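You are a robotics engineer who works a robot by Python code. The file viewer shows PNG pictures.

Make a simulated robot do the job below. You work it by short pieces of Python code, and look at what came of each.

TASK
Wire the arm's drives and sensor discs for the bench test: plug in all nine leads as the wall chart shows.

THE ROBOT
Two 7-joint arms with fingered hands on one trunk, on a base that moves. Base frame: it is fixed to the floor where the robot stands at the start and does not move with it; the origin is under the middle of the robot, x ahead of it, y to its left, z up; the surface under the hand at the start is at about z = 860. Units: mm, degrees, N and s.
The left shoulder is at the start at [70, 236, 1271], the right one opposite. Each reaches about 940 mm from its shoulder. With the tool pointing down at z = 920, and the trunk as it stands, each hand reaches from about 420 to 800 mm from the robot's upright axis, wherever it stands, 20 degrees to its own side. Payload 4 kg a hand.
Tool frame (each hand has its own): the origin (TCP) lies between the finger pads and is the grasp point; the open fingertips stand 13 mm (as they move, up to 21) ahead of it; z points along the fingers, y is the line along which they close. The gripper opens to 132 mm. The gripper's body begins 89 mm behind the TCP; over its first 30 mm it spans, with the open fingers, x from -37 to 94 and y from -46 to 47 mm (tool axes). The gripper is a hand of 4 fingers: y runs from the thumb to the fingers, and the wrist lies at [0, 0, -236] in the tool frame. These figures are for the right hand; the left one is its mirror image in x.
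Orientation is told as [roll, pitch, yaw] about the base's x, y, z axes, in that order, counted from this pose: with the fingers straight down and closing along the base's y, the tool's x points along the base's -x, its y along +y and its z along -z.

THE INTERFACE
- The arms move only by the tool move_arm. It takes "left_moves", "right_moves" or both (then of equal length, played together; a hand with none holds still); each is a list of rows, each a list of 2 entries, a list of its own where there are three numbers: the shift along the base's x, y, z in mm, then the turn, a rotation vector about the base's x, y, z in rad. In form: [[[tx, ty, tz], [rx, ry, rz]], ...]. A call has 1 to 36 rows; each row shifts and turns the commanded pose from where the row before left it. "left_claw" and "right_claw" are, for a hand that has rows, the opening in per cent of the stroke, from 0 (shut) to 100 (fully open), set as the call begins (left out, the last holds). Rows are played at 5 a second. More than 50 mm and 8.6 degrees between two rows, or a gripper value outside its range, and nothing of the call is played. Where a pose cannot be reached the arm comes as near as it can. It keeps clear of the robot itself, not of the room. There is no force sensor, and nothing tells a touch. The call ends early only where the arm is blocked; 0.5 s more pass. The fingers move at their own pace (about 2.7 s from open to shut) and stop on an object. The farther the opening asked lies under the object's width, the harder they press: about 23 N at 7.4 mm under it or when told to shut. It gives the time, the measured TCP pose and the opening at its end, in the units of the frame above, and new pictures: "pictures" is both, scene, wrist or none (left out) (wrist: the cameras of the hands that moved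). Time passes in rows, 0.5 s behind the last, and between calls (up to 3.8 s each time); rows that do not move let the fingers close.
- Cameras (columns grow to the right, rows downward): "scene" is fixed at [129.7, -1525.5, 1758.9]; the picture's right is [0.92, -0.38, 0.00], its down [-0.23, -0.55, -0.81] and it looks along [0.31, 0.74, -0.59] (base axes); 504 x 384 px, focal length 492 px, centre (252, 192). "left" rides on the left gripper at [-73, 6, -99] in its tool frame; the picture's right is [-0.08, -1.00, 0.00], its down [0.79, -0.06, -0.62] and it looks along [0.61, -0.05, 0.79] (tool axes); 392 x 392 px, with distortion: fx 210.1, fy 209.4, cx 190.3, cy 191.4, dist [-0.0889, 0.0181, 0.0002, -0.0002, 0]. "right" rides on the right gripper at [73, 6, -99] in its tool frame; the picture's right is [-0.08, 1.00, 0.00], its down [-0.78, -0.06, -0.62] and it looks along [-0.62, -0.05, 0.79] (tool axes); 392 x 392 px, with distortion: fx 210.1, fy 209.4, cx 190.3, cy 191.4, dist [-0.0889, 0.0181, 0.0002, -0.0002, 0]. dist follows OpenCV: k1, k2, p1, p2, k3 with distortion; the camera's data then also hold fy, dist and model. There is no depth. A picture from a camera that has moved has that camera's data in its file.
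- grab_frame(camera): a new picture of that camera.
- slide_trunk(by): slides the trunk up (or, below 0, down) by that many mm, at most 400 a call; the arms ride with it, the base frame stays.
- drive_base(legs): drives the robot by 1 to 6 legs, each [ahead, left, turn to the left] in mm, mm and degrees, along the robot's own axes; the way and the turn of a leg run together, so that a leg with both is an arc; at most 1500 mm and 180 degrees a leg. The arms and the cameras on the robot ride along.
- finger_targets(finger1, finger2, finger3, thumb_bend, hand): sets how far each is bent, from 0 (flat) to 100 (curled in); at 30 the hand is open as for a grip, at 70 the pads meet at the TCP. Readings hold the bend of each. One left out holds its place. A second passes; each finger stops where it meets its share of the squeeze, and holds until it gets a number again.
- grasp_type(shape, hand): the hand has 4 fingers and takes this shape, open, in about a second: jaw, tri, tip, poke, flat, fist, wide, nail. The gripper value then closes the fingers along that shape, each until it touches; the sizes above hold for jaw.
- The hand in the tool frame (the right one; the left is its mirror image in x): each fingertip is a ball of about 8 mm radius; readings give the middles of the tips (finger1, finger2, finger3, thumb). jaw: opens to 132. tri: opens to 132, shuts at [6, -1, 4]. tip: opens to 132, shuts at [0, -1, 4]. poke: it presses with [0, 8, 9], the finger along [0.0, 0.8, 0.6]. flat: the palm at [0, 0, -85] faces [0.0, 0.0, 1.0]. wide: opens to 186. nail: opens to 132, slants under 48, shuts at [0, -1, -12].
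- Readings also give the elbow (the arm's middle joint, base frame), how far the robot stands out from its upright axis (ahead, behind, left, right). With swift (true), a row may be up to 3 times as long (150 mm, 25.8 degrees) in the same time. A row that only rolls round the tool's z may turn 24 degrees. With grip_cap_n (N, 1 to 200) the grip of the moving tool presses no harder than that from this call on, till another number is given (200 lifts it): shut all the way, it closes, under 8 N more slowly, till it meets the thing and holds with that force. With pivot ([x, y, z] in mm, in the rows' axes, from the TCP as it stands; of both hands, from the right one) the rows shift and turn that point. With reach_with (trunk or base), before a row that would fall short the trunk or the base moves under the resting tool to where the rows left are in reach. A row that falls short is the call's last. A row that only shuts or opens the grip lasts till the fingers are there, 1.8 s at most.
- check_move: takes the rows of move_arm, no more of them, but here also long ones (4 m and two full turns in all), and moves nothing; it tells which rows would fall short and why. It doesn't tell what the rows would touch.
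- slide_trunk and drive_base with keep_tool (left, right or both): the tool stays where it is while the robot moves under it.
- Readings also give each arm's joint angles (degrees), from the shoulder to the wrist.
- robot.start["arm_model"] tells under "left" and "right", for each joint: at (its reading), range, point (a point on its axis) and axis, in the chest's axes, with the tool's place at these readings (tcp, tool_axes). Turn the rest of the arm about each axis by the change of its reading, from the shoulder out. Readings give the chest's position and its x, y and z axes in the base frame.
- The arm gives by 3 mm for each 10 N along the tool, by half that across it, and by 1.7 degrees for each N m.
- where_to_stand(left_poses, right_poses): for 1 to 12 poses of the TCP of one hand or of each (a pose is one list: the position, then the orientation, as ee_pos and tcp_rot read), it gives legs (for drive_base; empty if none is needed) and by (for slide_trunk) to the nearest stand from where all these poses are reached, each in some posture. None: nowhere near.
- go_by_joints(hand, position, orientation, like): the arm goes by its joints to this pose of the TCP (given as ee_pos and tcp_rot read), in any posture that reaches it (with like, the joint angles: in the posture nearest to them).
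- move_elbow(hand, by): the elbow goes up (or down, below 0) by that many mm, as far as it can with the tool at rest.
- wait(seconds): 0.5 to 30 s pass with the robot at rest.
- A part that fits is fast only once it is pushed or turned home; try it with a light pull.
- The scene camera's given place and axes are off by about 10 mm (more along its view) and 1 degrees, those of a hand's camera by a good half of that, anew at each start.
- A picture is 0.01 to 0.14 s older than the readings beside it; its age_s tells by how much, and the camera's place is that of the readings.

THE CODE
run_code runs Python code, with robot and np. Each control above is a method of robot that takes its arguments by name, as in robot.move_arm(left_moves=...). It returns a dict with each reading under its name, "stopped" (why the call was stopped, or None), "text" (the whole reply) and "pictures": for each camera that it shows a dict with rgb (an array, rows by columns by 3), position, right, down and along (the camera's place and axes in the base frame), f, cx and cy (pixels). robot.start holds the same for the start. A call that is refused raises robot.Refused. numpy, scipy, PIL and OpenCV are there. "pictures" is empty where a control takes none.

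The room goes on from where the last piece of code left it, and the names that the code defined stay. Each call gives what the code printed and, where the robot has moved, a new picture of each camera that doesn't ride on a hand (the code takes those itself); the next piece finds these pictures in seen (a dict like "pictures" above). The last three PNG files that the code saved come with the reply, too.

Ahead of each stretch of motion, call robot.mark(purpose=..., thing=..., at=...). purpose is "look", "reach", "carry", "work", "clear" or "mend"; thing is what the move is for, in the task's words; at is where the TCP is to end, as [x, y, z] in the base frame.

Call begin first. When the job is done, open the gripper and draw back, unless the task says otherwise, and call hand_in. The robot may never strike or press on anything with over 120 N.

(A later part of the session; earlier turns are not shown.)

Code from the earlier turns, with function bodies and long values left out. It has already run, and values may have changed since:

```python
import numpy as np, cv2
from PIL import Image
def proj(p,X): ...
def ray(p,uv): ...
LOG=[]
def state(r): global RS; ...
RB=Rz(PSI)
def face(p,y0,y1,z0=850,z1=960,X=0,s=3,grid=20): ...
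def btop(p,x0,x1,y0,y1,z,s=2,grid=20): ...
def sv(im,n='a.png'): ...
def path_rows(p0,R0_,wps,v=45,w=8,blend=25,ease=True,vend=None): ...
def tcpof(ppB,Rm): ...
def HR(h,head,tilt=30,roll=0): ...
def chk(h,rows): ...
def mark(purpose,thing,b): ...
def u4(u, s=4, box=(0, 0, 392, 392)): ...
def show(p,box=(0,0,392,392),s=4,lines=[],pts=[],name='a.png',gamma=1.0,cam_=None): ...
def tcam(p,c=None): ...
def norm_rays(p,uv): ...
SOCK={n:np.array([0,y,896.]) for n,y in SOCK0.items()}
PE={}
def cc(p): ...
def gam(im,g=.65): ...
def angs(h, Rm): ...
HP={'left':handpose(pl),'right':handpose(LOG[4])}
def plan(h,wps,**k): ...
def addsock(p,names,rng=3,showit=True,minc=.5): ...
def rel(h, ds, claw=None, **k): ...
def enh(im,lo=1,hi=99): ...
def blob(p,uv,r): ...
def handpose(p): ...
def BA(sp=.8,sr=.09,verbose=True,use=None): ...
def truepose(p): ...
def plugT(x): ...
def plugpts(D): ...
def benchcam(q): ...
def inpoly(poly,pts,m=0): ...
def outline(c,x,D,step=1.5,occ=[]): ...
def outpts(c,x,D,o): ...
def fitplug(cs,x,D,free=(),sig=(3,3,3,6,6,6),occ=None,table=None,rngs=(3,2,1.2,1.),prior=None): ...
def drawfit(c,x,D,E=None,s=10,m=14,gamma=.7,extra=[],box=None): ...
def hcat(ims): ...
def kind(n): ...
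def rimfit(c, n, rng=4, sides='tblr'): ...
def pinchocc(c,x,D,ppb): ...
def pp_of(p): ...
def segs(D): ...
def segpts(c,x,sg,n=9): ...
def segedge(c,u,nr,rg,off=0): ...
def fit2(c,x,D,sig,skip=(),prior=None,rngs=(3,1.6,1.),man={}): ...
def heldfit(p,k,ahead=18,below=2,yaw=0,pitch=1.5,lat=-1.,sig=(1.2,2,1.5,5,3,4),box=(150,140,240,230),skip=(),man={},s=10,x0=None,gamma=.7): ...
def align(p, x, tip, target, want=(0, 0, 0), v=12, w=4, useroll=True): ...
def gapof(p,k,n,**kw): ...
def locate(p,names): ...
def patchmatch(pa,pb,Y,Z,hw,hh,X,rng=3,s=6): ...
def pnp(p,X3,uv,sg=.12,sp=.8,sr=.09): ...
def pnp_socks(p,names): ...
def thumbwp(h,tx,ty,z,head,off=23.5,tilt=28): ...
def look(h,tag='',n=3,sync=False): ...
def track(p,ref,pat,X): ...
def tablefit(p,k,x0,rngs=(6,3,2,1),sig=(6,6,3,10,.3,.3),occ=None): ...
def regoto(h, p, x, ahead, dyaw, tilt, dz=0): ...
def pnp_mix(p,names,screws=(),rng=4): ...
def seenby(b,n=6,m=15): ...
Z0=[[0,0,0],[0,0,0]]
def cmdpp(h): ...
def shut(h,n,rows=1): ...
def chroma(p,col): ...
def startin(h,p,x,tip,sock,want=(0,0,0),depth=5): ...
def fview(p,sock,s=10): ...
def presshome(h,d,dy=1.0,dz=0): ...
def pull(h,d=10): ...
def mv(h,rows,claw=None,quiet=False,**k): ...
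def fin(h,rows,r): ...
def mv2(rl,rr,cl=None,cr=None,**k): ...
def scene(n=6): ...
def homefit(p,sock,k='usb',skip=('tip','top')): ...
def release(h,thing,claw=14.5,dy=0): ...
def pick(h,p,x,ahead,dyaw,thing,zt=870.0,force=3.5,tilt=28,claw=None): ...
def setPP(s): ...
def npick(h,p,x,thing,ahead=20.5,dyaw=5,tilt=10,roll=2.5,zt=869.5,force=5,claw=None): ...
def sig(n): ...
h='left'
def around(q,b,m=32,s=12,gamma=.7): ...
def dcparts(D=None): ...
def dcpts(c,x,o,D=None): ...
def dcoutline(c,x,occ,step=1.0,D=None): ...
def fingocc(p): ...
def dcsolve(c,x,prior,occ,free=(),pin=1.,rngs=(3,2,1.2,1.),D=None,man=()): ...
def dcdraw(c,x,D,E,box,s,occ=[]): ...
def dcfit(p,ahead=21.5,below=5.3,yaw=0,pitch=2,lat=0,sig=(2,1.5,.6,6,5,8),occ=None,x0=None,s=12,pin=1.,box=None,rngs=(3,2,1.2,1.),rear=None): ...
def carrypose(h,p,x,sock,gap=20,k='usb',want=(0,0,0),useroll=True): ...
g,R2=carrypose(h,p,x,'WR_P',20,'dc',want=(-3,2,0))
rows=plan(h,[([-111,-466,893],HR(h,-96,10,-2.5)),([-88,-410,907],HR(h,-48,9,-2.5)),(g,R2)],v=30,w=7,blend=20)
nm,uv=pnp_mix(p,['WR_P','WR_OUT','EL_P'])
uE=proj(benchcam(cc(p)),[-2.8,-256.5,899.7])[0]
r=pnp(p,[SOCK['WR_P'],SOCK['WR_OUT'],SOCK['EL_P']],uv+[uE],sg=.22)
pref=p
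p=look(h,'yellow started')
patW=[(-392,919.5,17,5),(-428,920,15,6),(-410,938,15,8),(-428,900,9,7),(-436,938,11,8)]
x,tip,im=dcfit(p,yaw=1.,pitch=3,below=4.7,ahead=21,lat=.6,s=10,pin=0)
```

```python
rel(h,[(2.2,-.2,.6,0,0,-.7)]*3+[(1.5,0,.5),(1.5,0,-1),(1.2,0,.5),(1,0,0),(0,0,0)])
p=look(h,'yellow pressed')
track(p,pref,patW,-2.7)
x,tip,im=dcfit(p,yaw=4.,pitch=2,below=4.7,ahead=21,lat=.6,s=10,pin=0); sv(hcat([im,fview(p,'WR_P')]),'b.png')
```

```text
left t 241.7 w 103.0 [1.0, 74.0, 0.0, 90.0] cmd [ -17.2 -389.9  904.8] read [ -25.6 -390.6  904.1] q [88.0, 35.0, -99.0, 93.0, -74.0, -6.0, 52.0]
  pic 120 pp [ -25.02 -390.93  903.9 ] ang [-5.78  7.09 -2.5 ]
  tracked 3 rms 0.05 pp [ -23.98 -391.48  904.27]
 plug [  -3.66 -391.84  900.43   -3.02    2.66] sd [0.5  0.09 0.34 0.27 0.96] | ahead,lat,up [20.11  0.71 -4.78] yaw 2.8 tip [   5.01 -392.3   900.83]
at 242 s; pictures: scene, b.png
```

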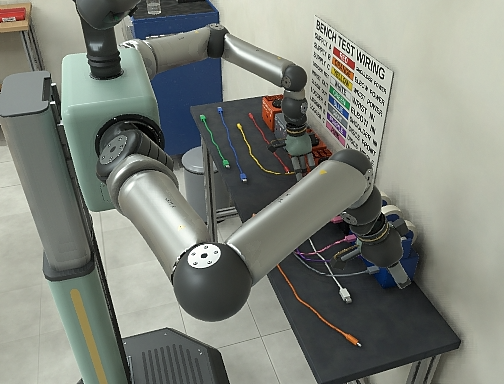

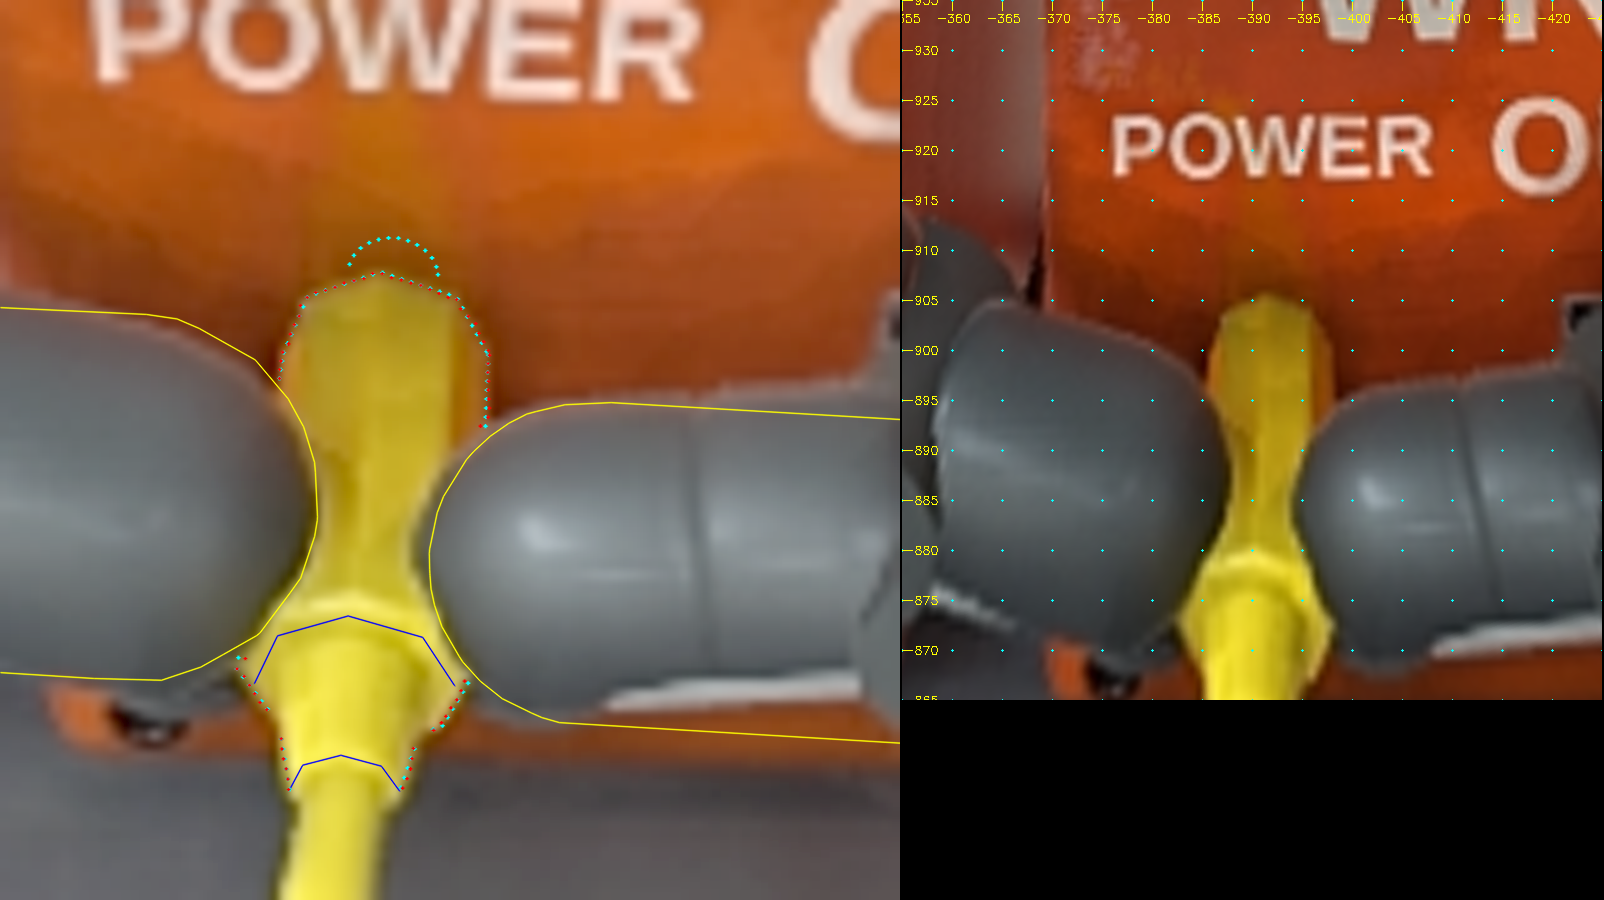

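```python
rel(h,[(-4,0,0),(-4,-.3,0),(-3.5,-.3,0),(0,0,0)])
p=look(h,'yellow pulled')
track(p,pref,patW,-2.7)
x,tip,im=dcfit(p,yaw=3.,pitch=2,below=4.7,ahead=21,lat=.6,s=10,pin=0); sv(hcat([im,fview(p,'WR_P')]),'b.png')
```

```text
left t 242.7 w 103.2 [1.0, 74.0, 0.0, 90.0] cmd [ -28.7 -390.5  904.8] read [ -26.2 -391.3  904.4] q [88.0, 35.0, -99.0, 95.0, -74.0, -8.0, 54.0]
  pic 121 pp [ -25.78 -391.48  904.01] ang [-5.59  7.63 -2.53]
  tracked 3 rms 0.03 pp [ -24.75 -392.04  904.61]
 plug [  -3.85 -391.9   900.49   -2.04    1.69] sd [0.51 0.09 0.34 0.27 0.91] | ahead,lat,up [20.75  0.88 -4.73] yaw 3.6 tip [   4.84 -392.21  900.75]
at 243 s; pictures: scene, b.png
```

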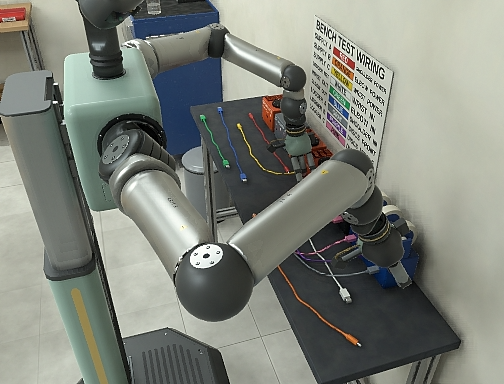

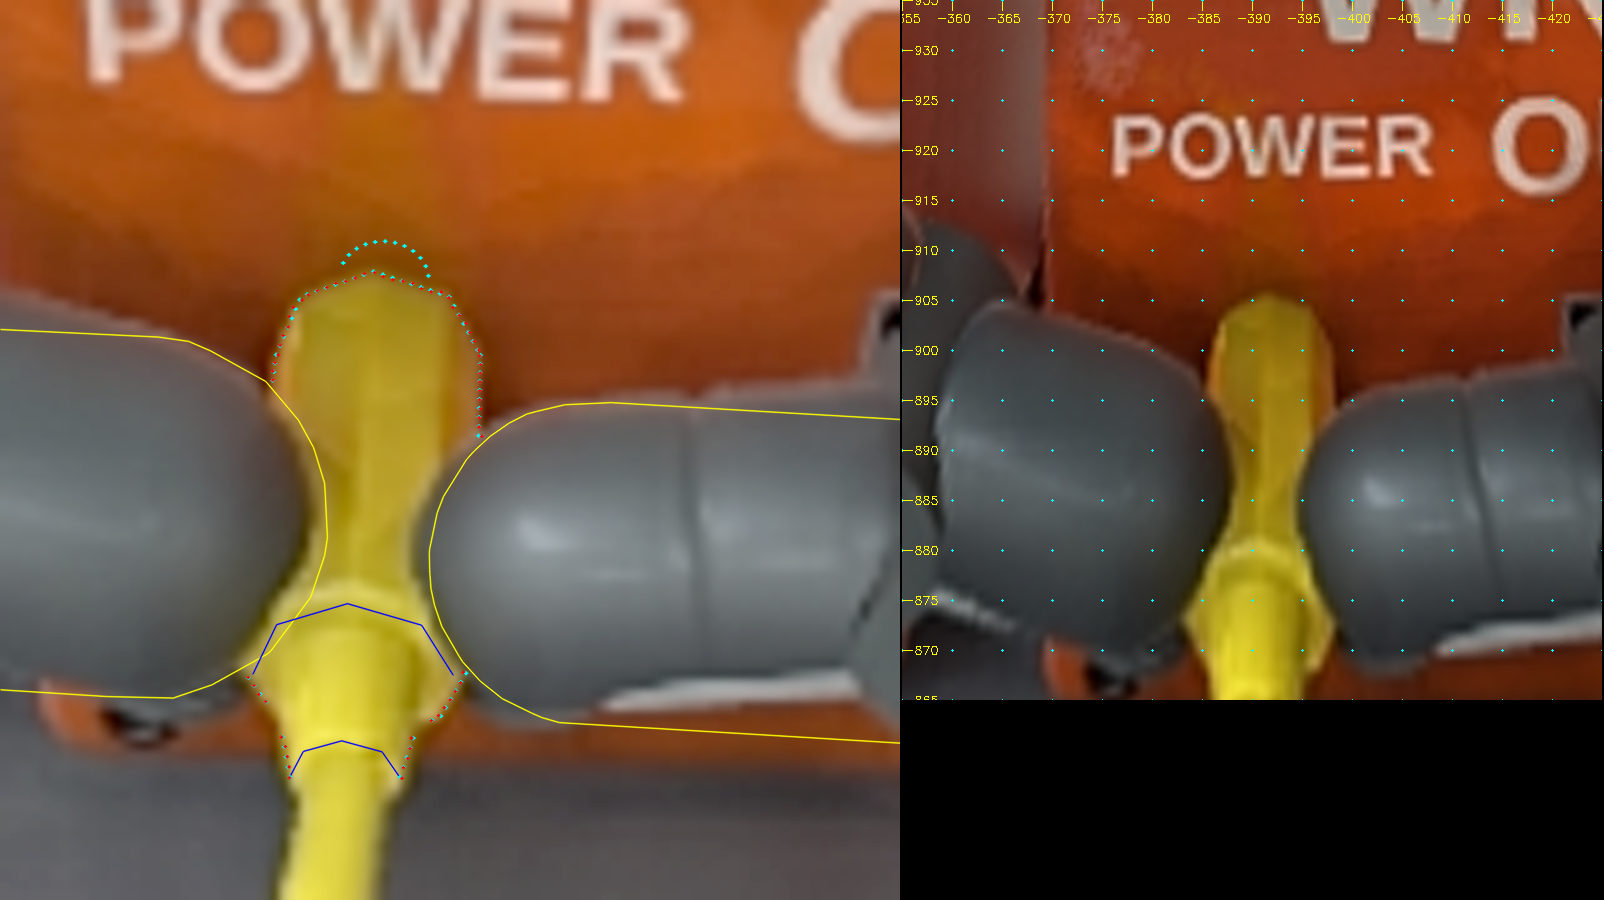

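```python
a,_=around(LOG[119],[-42,-330,866.5],45,14); b=btop(cc(p),-60,-25,-355,-295,866.5,s=16,grid=5)
sv(hcat([a]),'a.png'); sv(b,'b.png')
```

```text
at 243 s; pictures: a.png, b.png
```

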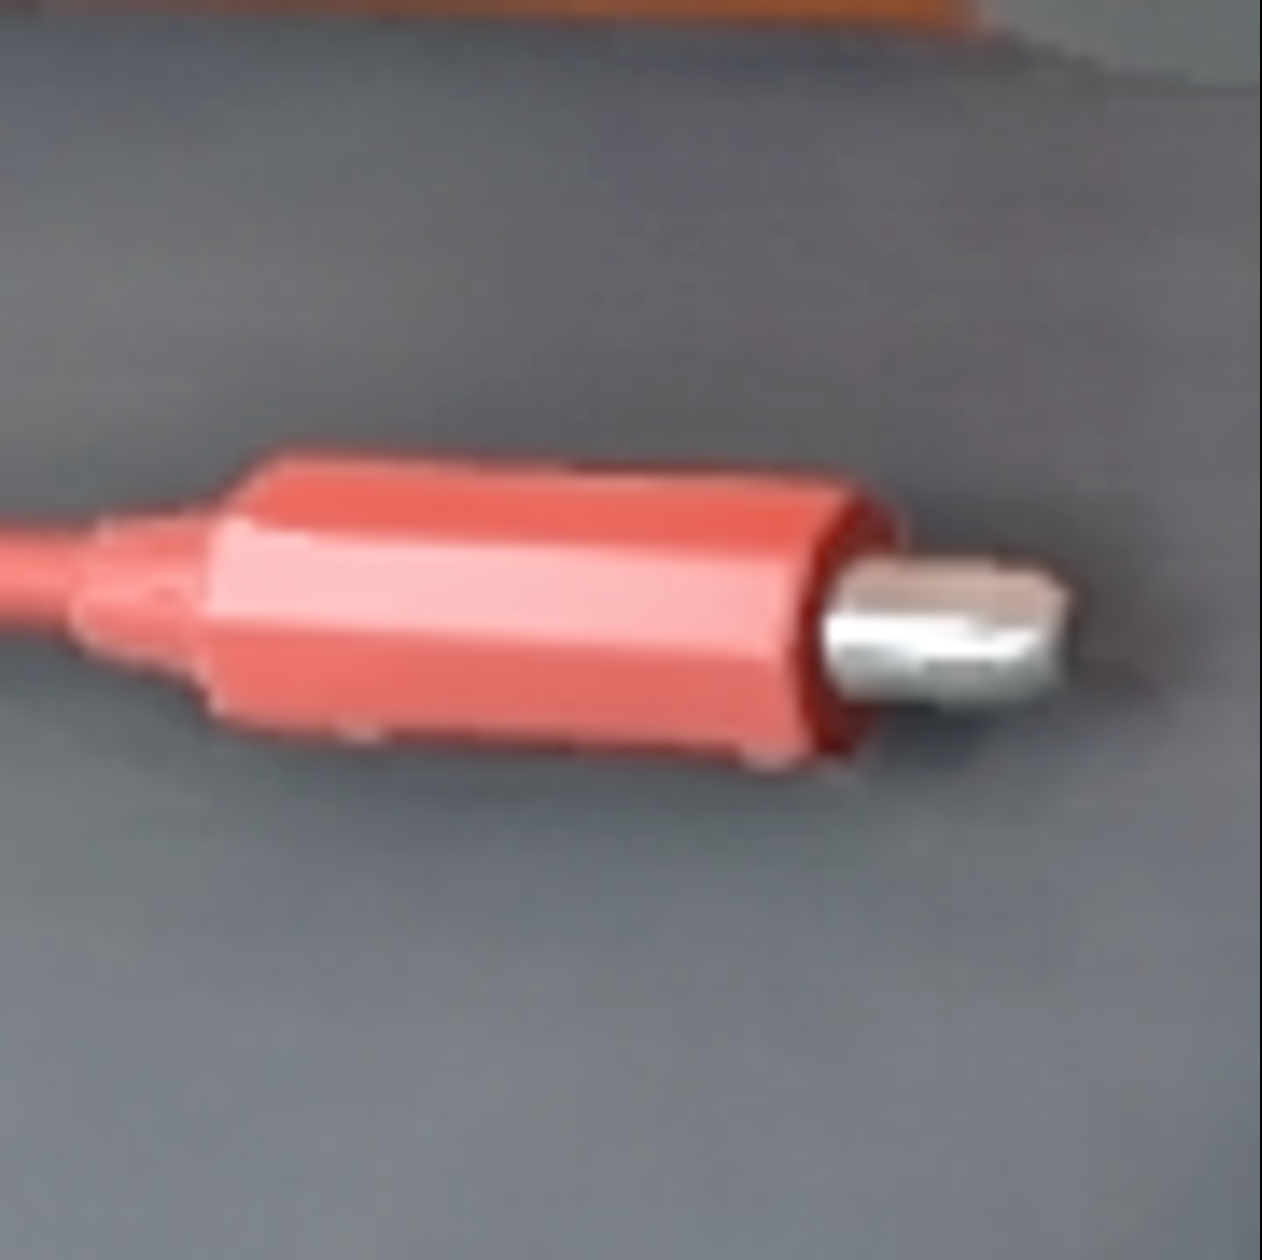

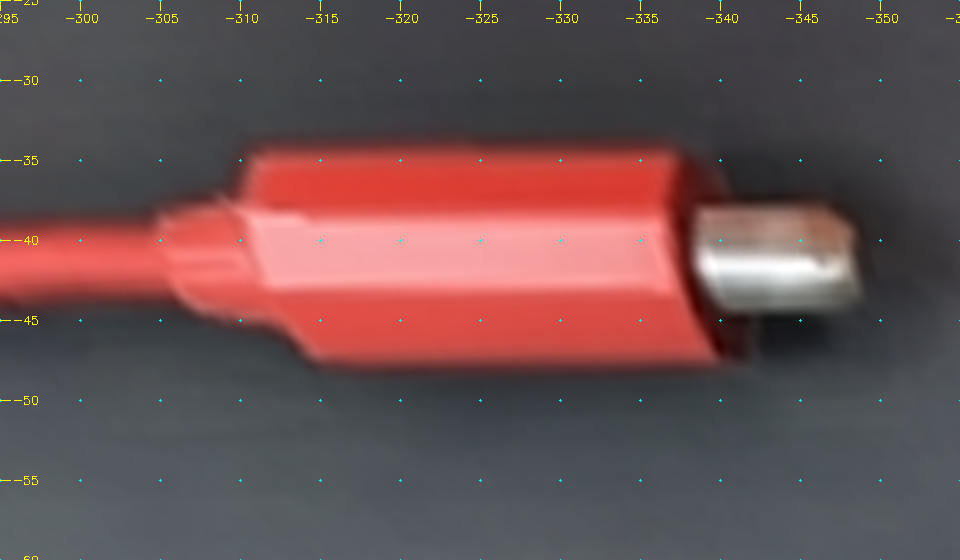

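```python
ims=[]
for i in (103,104):
    q=LOG[i]; X,Y,Z=SOCK['A']; ims.append(face(cc(q),-585,-555,890,915,X=X,s=24,grid=5))
X,Y,Z=SOCK['WR_P']
ims.append(face(cc(p),-405,-380,890,915,X=X,s=24,grid=5))
sv(gam(hcat(ims),.7),'a.png')
print([ (i,LOG[i]['hand'],pp_of(LOG[i]).round(0).tolist()) for i in range(55,100)])
```

```text
[(55, 'right', [-66.0, -1163.0, 1077.0]), (56, 'left', [-201.0, -944.0, 915.0]), (57, 'left', [-199.0, -962.0, 893.0]), (58, 'left', [-144.0, -897.0, 891.0]), (59, 'left', [-133.0, -889.0, 889.0]), (60, 'left', [-144.0, -890.0, 899.0]), (61, 'left', [-142.0, -890.0, 886.0]), (62, 'left', [-142.0, -890.0, 886.0]), (63, 'left', [-143.0, -889.0, 901.0]), (64, 'left', [-100.0, -861.0, 898.0]), (65, 'left', [-99.0, -863.0, 896.0]), (66, 'left', [-106.0, -863.0, 915.0]), (67, 'left', [-60.0, -783.0, 917.0]), (68, 'left', [-37.0, -783.0, 919.0]), (69, 'left', [-28.0, -783.0, 918.0]), (70, 'left', [-30.0, -783.0, 918.0]), (71, 'left', [-165.0, -502.0, 1011.0]), (72, 'left', [-158.0, -367.0, 1010.0]), (73, 'right', [-66.0, -1029.0, 1080.0]), (74, 'right', [-65.0, -466.0, 916.0]), (75, 'left', [-132.0, -199.0, 1046.0]), (76, 'right', [-54.0, -445.0, 900.0]), (77, 'right', [-68.0, -445.0, 886.0]), (78, 'right', [-66.0, -448.0, 887.0]), (79, 'right', [-69.0, -447.0, 891.0]), (80, 'right', [-85.0, -469.0, 893.0]), (81, 'right', [-91.0, -477.0, 913.0]), (82, 'right', [-61.0, -646.0, 919.0]), (83, 'right', [-35.0, -645.0, 918.0]), (84, 'right', [-26.0, -645.0, 919.0]), (85, 'right', [-25.0, -645.0, 919.0]), (86, 'right', [-27.0, -645.0, 918.0]), (87, 'right', [-210.0, -543.0, 917.0]), (88, 'right', [-211.0, -523.0, 895.0]), (89, 'right', [-113.0, -542.0, 905.0]), (90, 'right', [-113.0, -543.0, 891.0]), (91, 'right', [-117.0, -549.0, 918.0]), (92, 'right', [-61.0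, -609.0, 916.0]), (93, 'right', [-36.0, -608.0, 913.0]), (94, 'right', [-24.0, -608.0, 915.0]), (95, 'right', [-25.0, -608.0, 915.0]), (96, 'right', [-86.0, -510.0, 910.0]), (97, 'right', [-86.0, -481.0, 885.0]), (98, 'right', [-86.0, -481.0, 896.0]), (99, 'right', [-114.0, -543.0, 906.0])]
at 243 s; pictures: none, as the robot has not moved
```

```python
im=gam(hcat(ims),.7); print(im.shape); sv(im,'d.png')
```

```text
(600, 2046, 3)
at 243 s; pictures: none, as the robot has not moved
```

```python
def sv(im,n='a.png'):
    if max(im.shape[:2])>1900: k=1900/max(im.shape[:2]); im=cv2.resize(im,None,fx=k,fy=k,interpolation=cv2.INTER_AREA)
    Image.fromarray(im).save(n)
sv(im,'a.png')
```

```text
at 243 s; pictures: a.png
```

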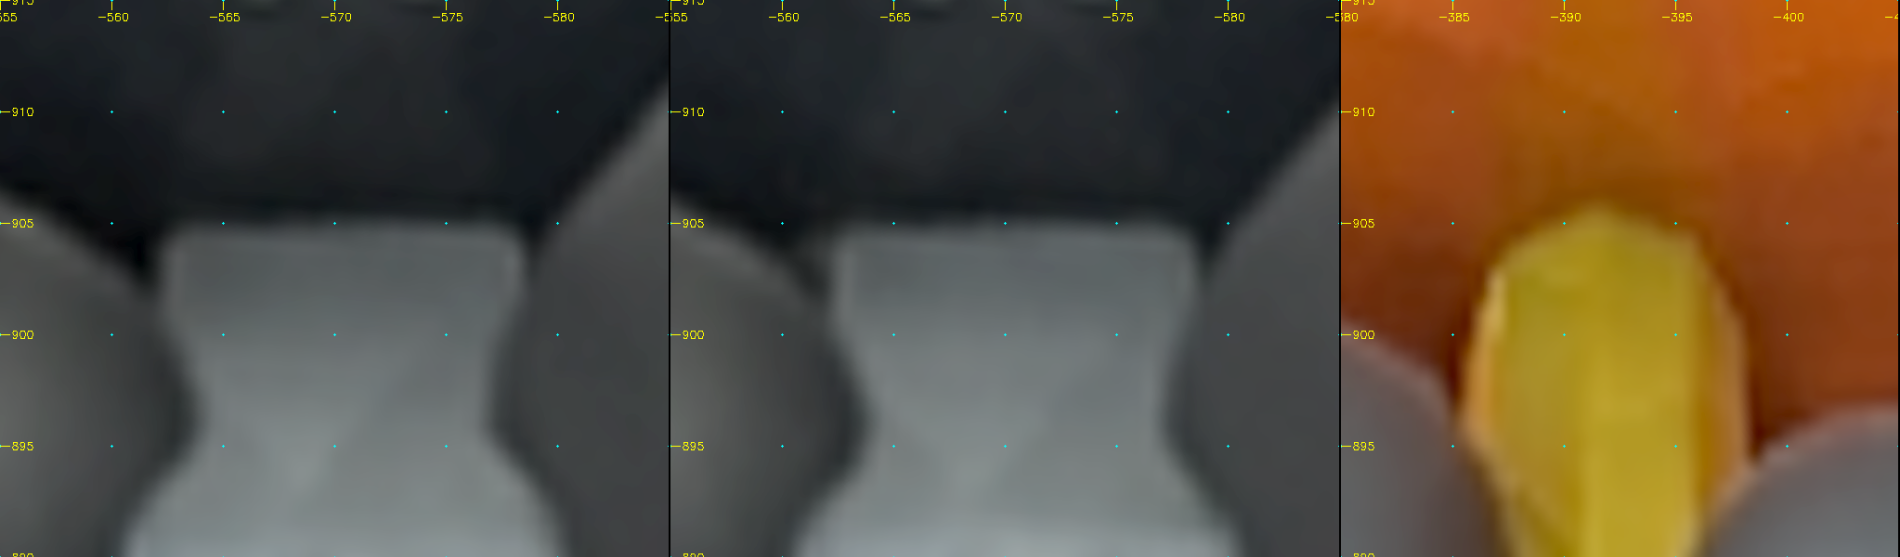

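```python
sc=scene()
a=btop(sc,-260,20,-1080,220,864,s=1.45,grid=50)
b=btop(cc(LOG[117]),-260,20,-720,-440,866,s=3,grid=20); c_=btop(cc(LOG[112]),-260,20,-720,-440,866,s=3,grid=20)
sv(a,'a.png'); sv(gam(hcat([b,c_]),.8),'b.png')
c=benchcam(cc(LOG[117])); print(c['position'])
for nm_,u,Yy in (('gray A leg',(545,299),-590),('purple B',(545,288),-620),('pink C',(545,268),-655)):
    d=ray(c,u4(u,3)); d=np.array(d[1] if isinstance(d,tuple) else d).ravel(); print(nm_,[(Y_,(c['position']+d*(Y_-c['position'][1])/d[1]).round(0)) for Y_ in (Yy+15,Yy,Yy-15)])
```

```text
[-108.93396527 -392.35011411  943.31890907]
gray A leg [(-575, array([-105., -575.,  892.])), (-590, array([-105., -590.,  888.])), (-605, array([-105., -605.,  884.]))]
purple B [(-605, array([-105., -605.,  887.])), (-620, array([-104., -620.,  884.])), (-635, array([-104., -635.,  880.]))]
pink C [(-640, array([-104., -640.,  885.])), (-655, array([-104., -655.,  882.])), (-670, array([-103., -670.,  878.]))]
at 243 s; pictures: a.png, b.png
```

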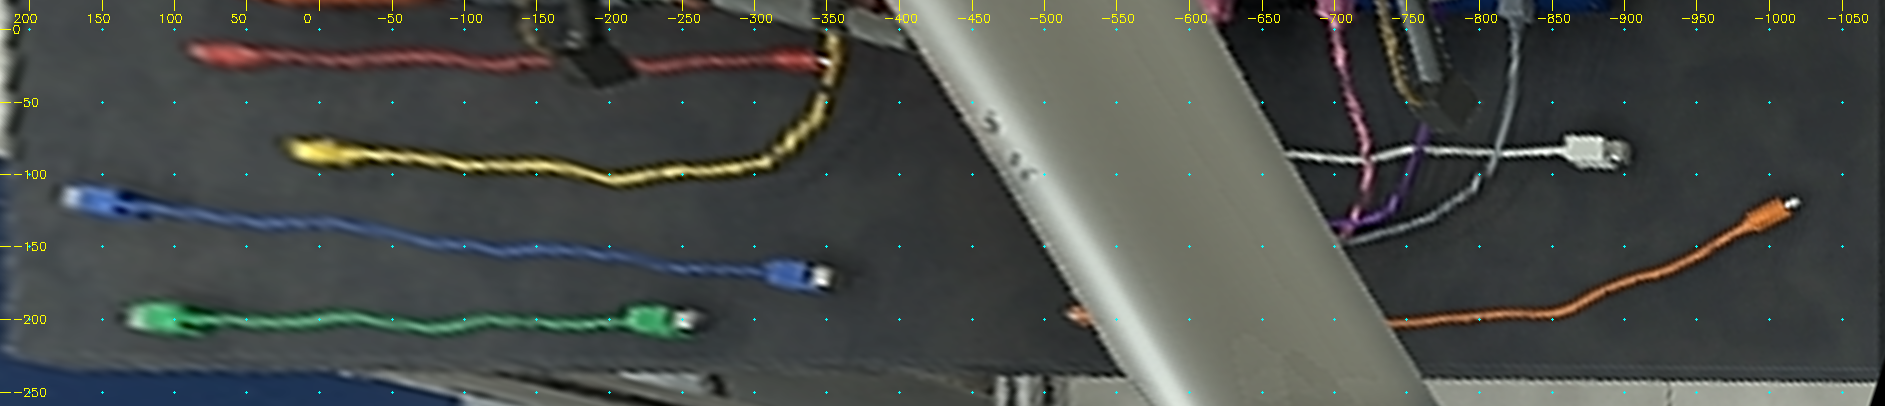

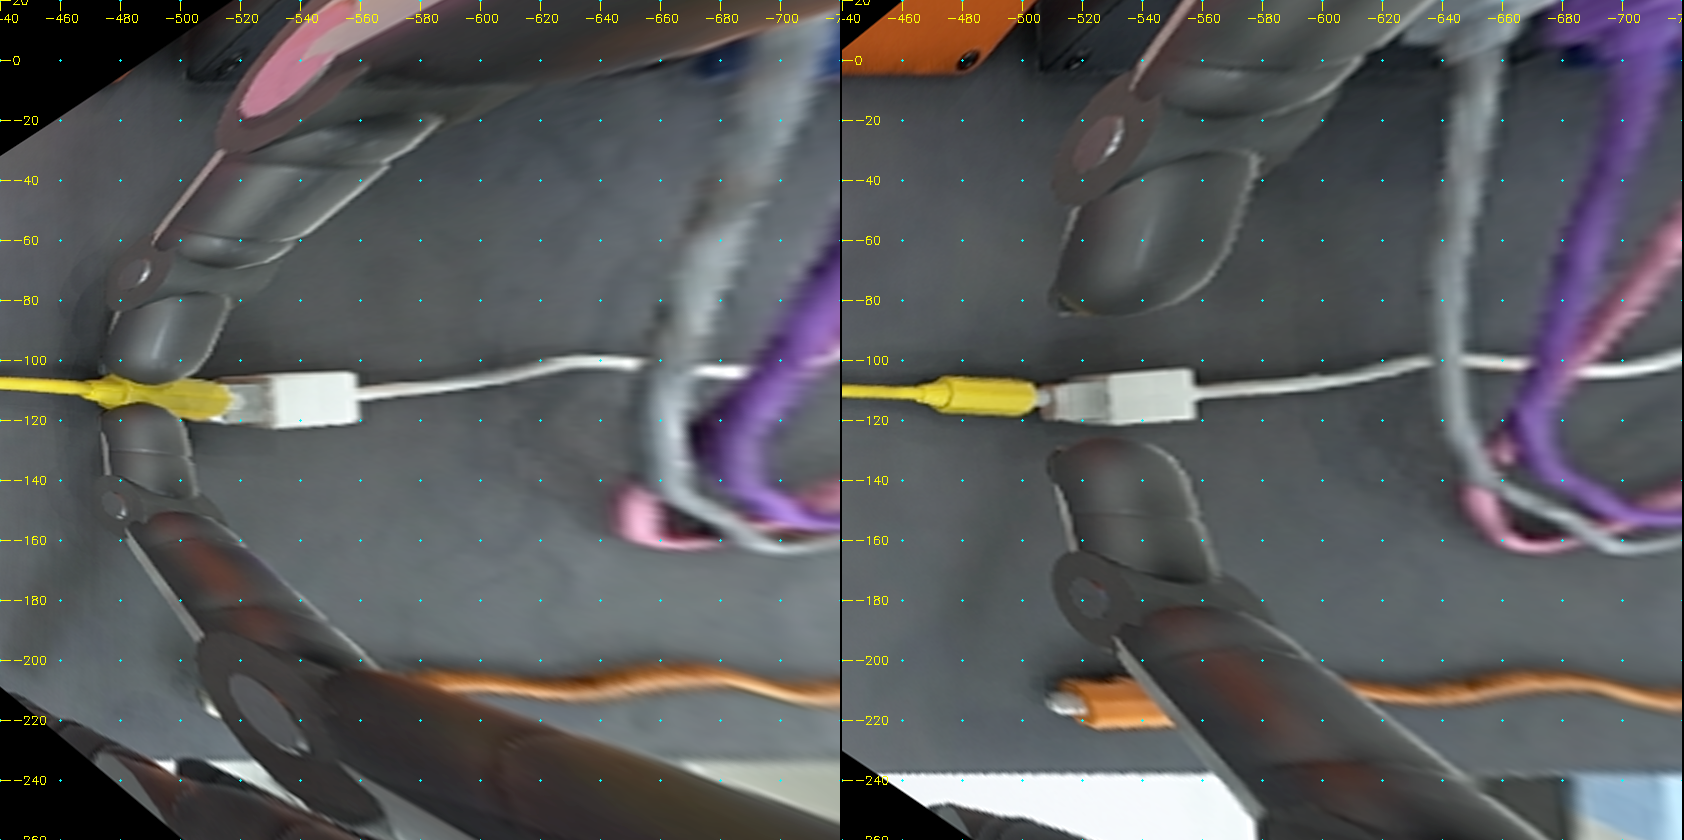

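```python
p0=cmdpp(h); R0_=HP[h][1]; g=np.array([-102,-462,932.])
mark('clear','yellow lead',g)
rows=[[(RB@[2,0,0]).tolist(),[0,0,0]],Z0,[[0,0,2],[0,0,0]]]
P1=HP[h][0]+RB@[2,0,0]+[0,0,2]
rows+=path_rows(P1,R0_,[(tcpof(p0+[-6,0,20],R0_),R0_),(tcpof([-72,-415,930],HR(h,-28,9,-1)),HR(h,-28,9,-1)),(tcpof(g,HR(h,-68,10)),HR(h,-68,10))],v=28,w=7.5,blend=14)
print(len(rows)); mv(h,rows,19)
state(robot.grasp_type(shape='tip',hand='left')); setPP('tip')
p=look(h,'white L from left')
show(p,(0,0,392,392),3,name='a.png',gamma=.8)
sv(btop(cc(p),-150,-70,-580,-480,872.9,s=10,grid=10),'b.png')
```

```text
14
left t 245.9 w 23.7 [1.0, 68.0, 1.0, 50.0] cmd [-102. -462.  932.] read [-102.3 -465.8  932. ] q [96.0, 33.0, -106.0, 110.0, -67.0, -1.0, 8.0]
  pic 122 pp [-101.25 -467.03  914.95] ang [-68.06   9.64  -0.01]
at 247 s; pictures: scene, a.png, b.png
```

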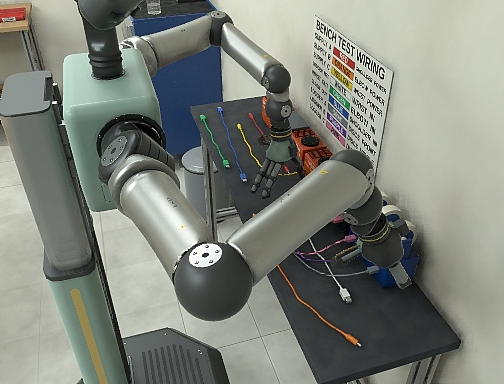

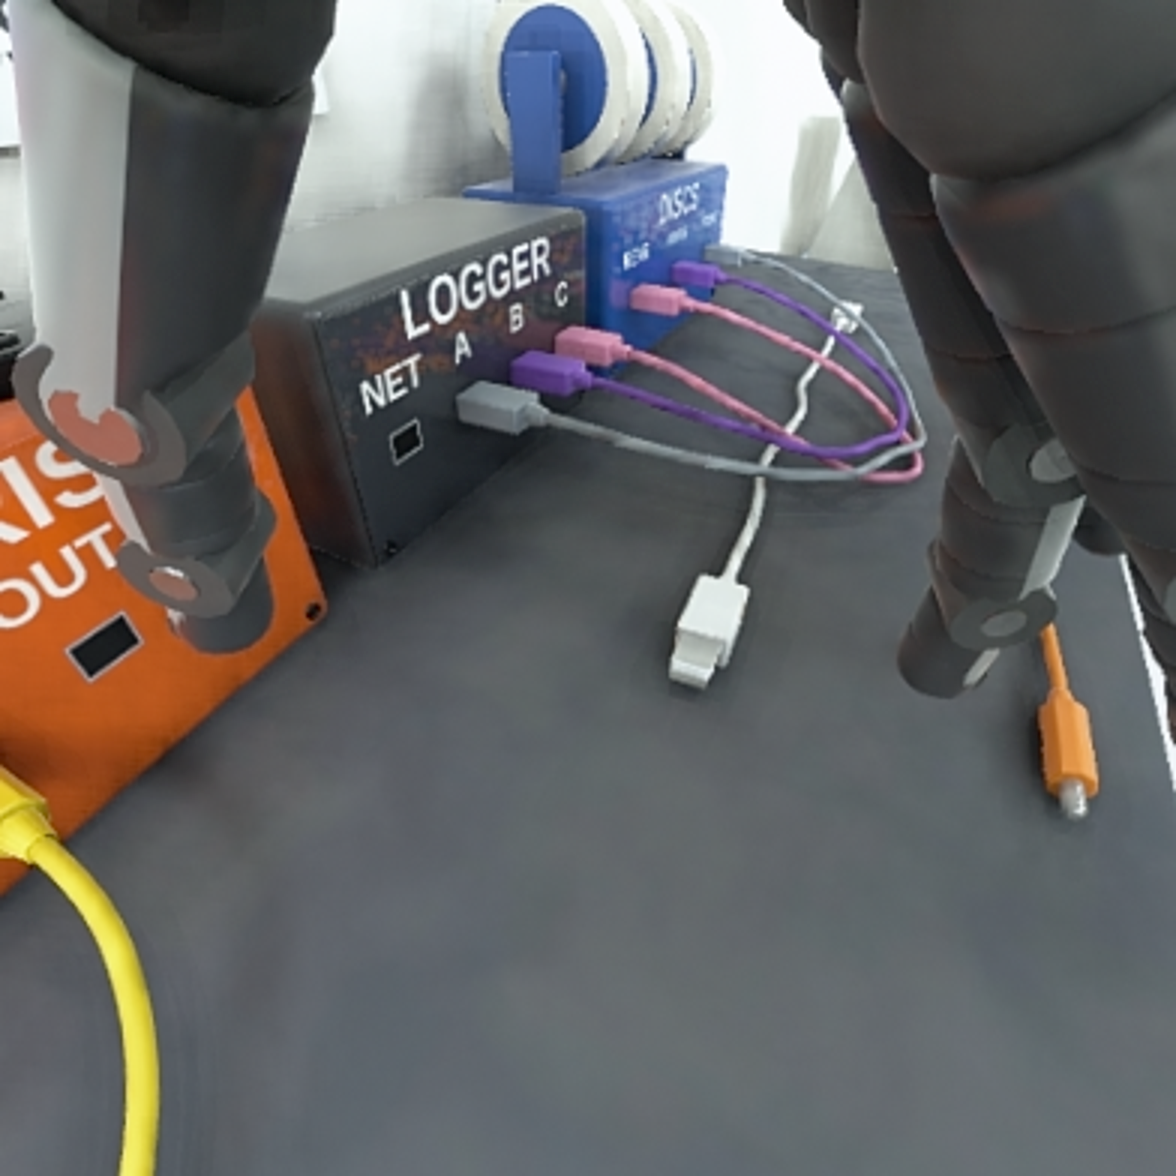

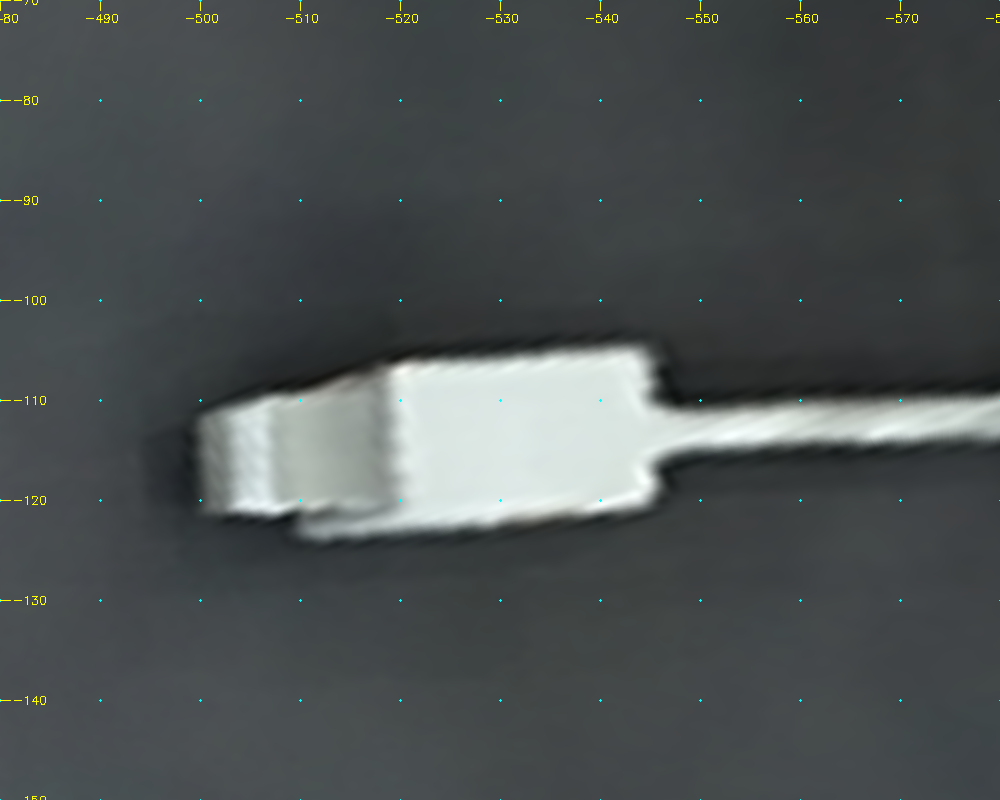

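```python
def toward(h,p,b,Rm):  # commanded pinch pose that gives this true pose, by picture p
    return np.array(b,float)+cmdpp(h)-pp_of(p),Rm@truepose(p)[1].T@HP[h][1]
g,R2=toward(h,p,[-112.2,-533,870.6],HR(h,-86.7,10,-3.5)); print(g)
mark('reach','white lead',g)
rows=plan(h,[(g+[1,6,24],R2),(g,R2)],v=9,blend=10); print(len(rows))
mv(h,rows,19)
shut(h,12)
p=look(h,'white L pinched'); a=show(p,(0,0,392,392),3,name='a.png',gamma=.8)
```

```text
[-112.07739495 -530.67256559  871.60172769]
12
left t 249.7 w 25.8 [1.0, 63.0, 2.0, 62.0] cmd [-112.1 -530.7  871.6] read [-111.4 -533.1  872.3] q [91.0, 22.0, -107.0, 99.0, -64.0, 3.0, -9.0]
left t 251.2 w 12.3 [12.0, 68.0, 13.0, 65.0] cmd [-112.1 -530.7  871.6] read [-111.8 -533.   871.9] q [91.0, 22.0, -107.0, 99.0, -64.0, 3.0, -9.0]
  pic 123 pp [-111.52 -532.85  871.6 ] ang [-86.81  10.29  -3.51]
at 251 s; pictures: scene, a.png
```

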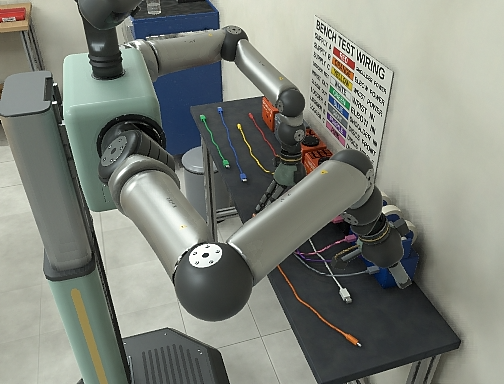

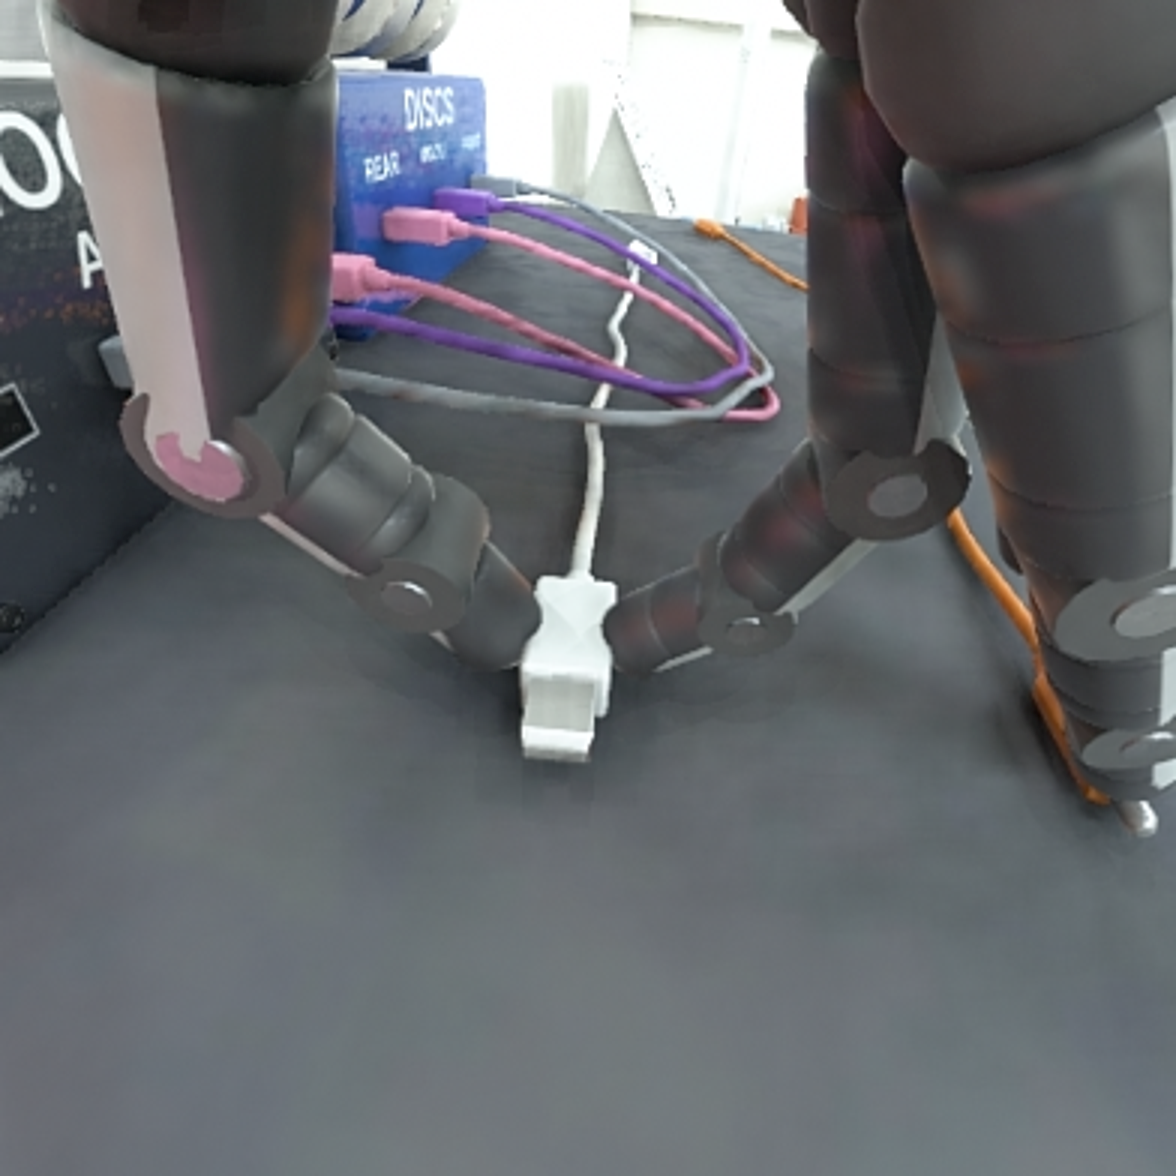

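```python
H_=lambda hd:HR(h,hd,10,-3.5)
g=np.array([-147,-186,871.8])
rows=plan(h,[([-112,-518,886],H_(-86.7)),([-113,-440,909],H_(-88)),([-124,-350,908],H_(-86)),([-145,-205,884],H_(-83)),(g,H_(-83))],v=24,blend=18)
chk(h,rows)
mark('carry','white lead',g)
mv(h,rows)
p=look(h,'white L set down'); a=show(p,(0,0,392,392),3,name='a.png',gamma=.8)
sv(gam(btop(cc(p),-260,20,-720,-140,866,s=3,grid=20),.8),'b.png')
```

```text
17 every row is in reach
left fingertips at the last pose, as now bent (base frame): [[541.0, -156.0, 880.0], [620.0, -177.0, 872.0], [542.0, -201.0, 889.0], [648.0, -175.0, 872.0]]
left t 255.7 w 12.3 [24.0, 67.0, 25.0, 65.0] cmd [-147.  -186.   871.8] read [-147.8 -187.8  872.4] q [98.0, 69.0, -116.0, 106.0, -67.0, 7.0, -46.0]
  pic 124 pp [-147.3  -187.46  872.26] ang [-82.71   9.77  -3.42]
at 256 s; pictures: scene, a.png, b.png
```

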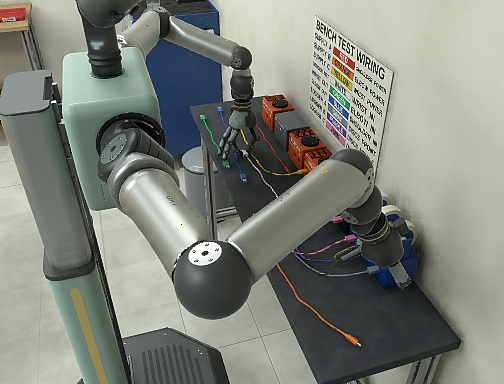

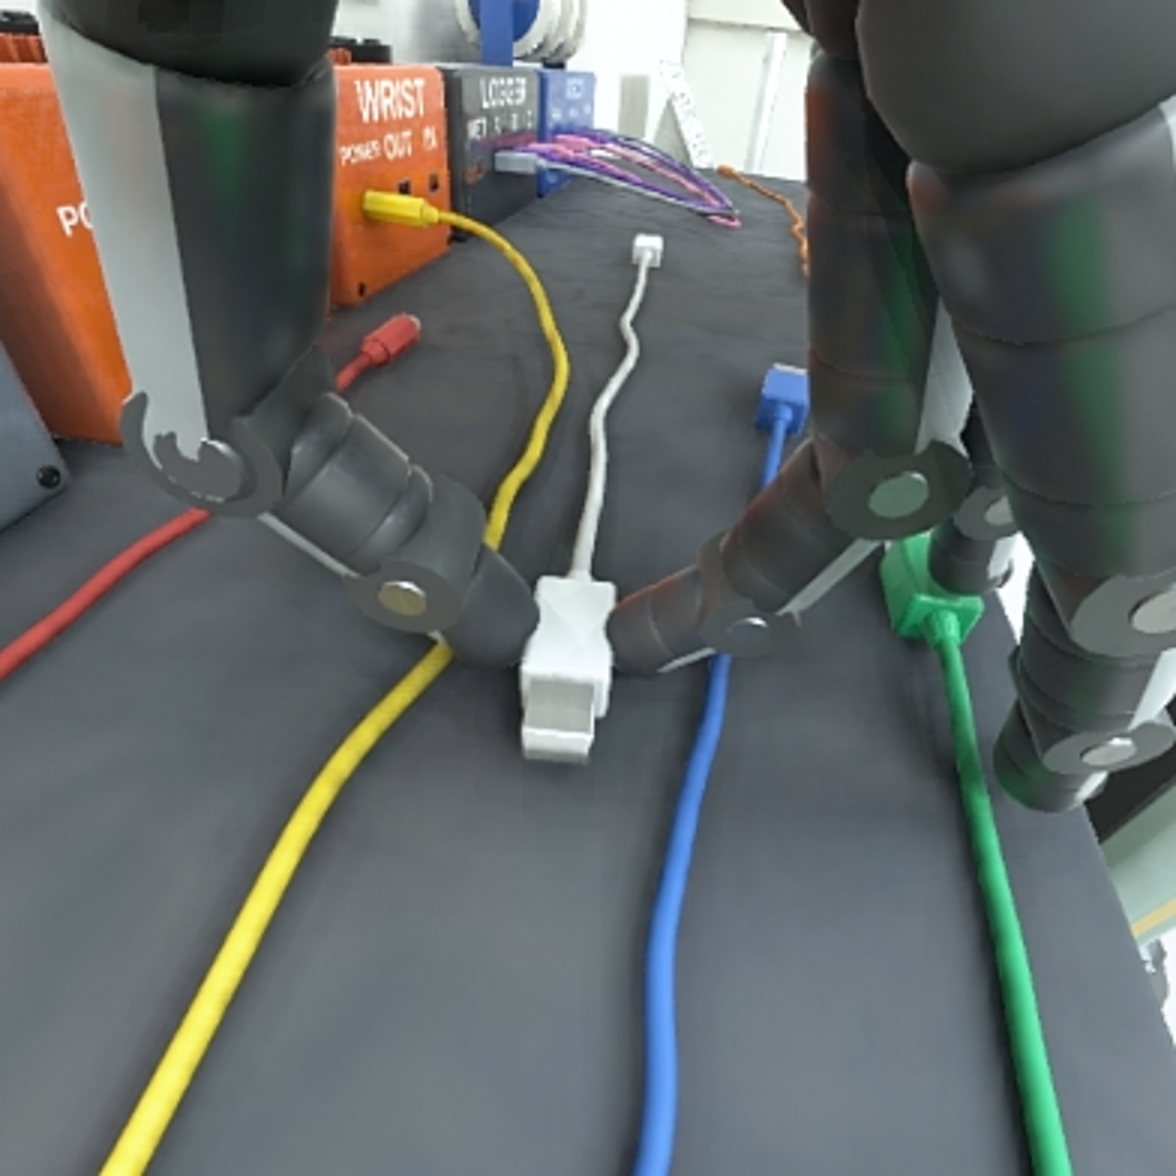

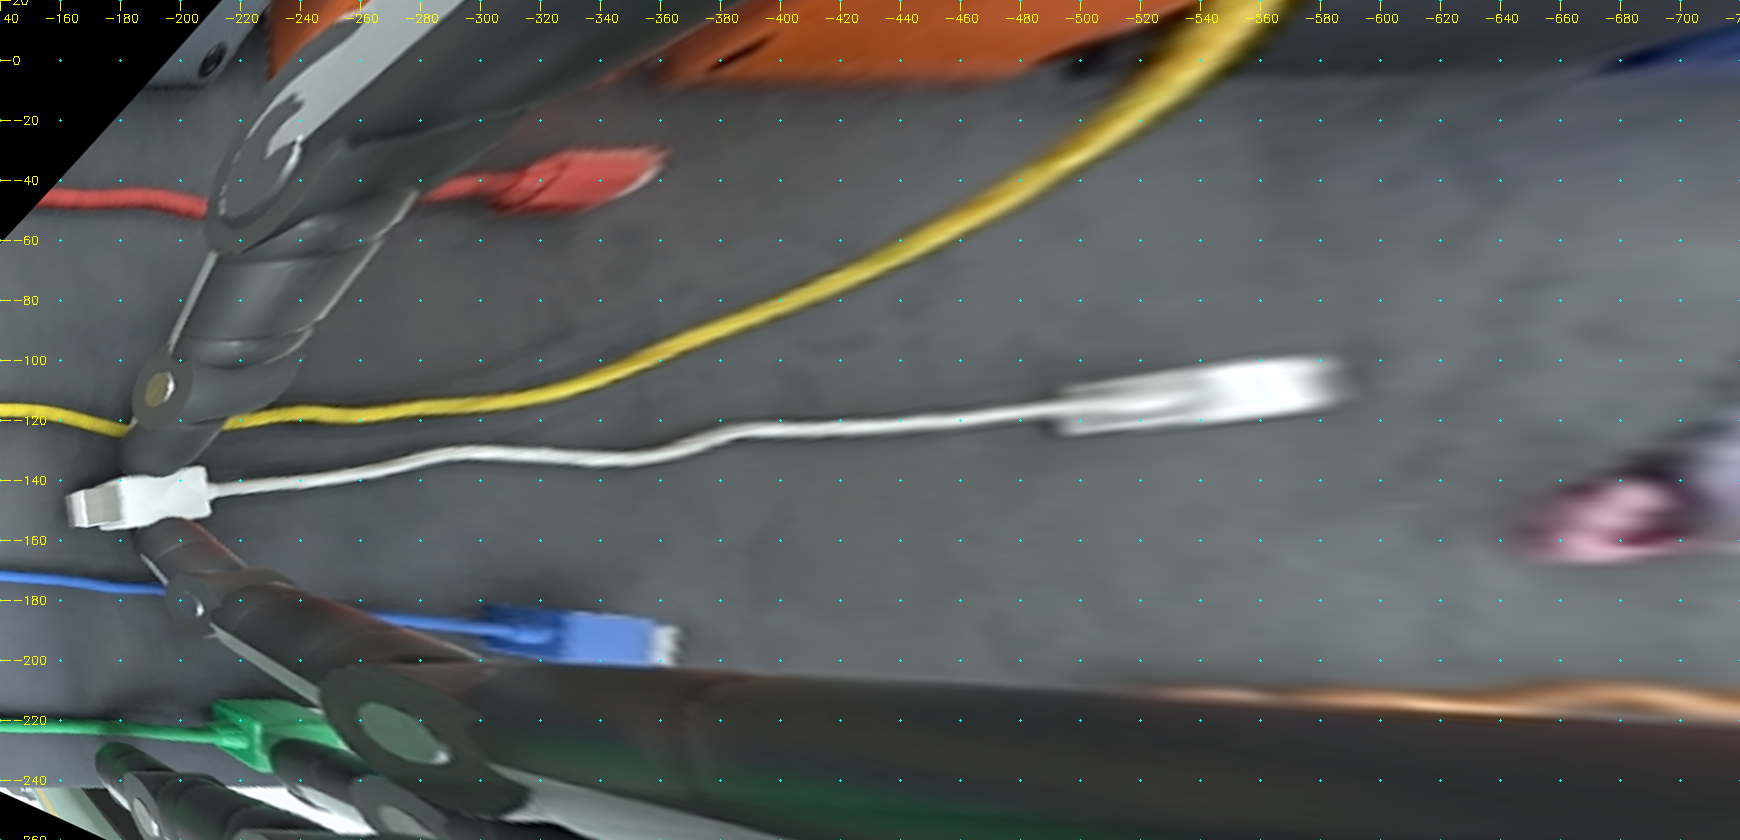

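```python
p0=cmdpp(h); R0_=HP[h][1]; g=np.array([-116,-500,900.])
mark('reach','white lead',g+[0,-20,-28])
rows=[Z0]+plan(h,[(p0+[0,-3,16],R0_),([-135,-290,925],HR(h,-86,18,-1)),([-120,-440,922],HR(h,-87,27)),(g,HR(h,-87,28))],v=36,blend=16)
chk(h,rows); mv(h,rows,19)
p=look(h,'white R pre'); a=show(p,(0,0,392,392),3,name='a.png',gamma=.8)
sv(btop(cc(p),-150,-80,-580,-480,872.9,s=12,grid=5),'b.png')
```

```text
12 every row is in reach
left fingertips at the last pose, as now bent (base frame): [[559.0, -469.0, 890.0], [626.0, -492.0, 899.0], [558.0, -509.0, 912.0], [656.0, -491.0, 901.0]]
left t 259.8 w 25.1 [1.0, 63.0, 1.0, 63.0] cmd [-116. -500.  900.] read [-116.  -503.2  898.8] q [91.0, 42.0, -108.0, 112.0, -47.0, 3.0, -18.0]
  pic 125 pp [-115.01 -502.61  898.38] ang [-87.08  27.82  -0.06]
at 260 s; pictures: scene, a.png, b.png
```

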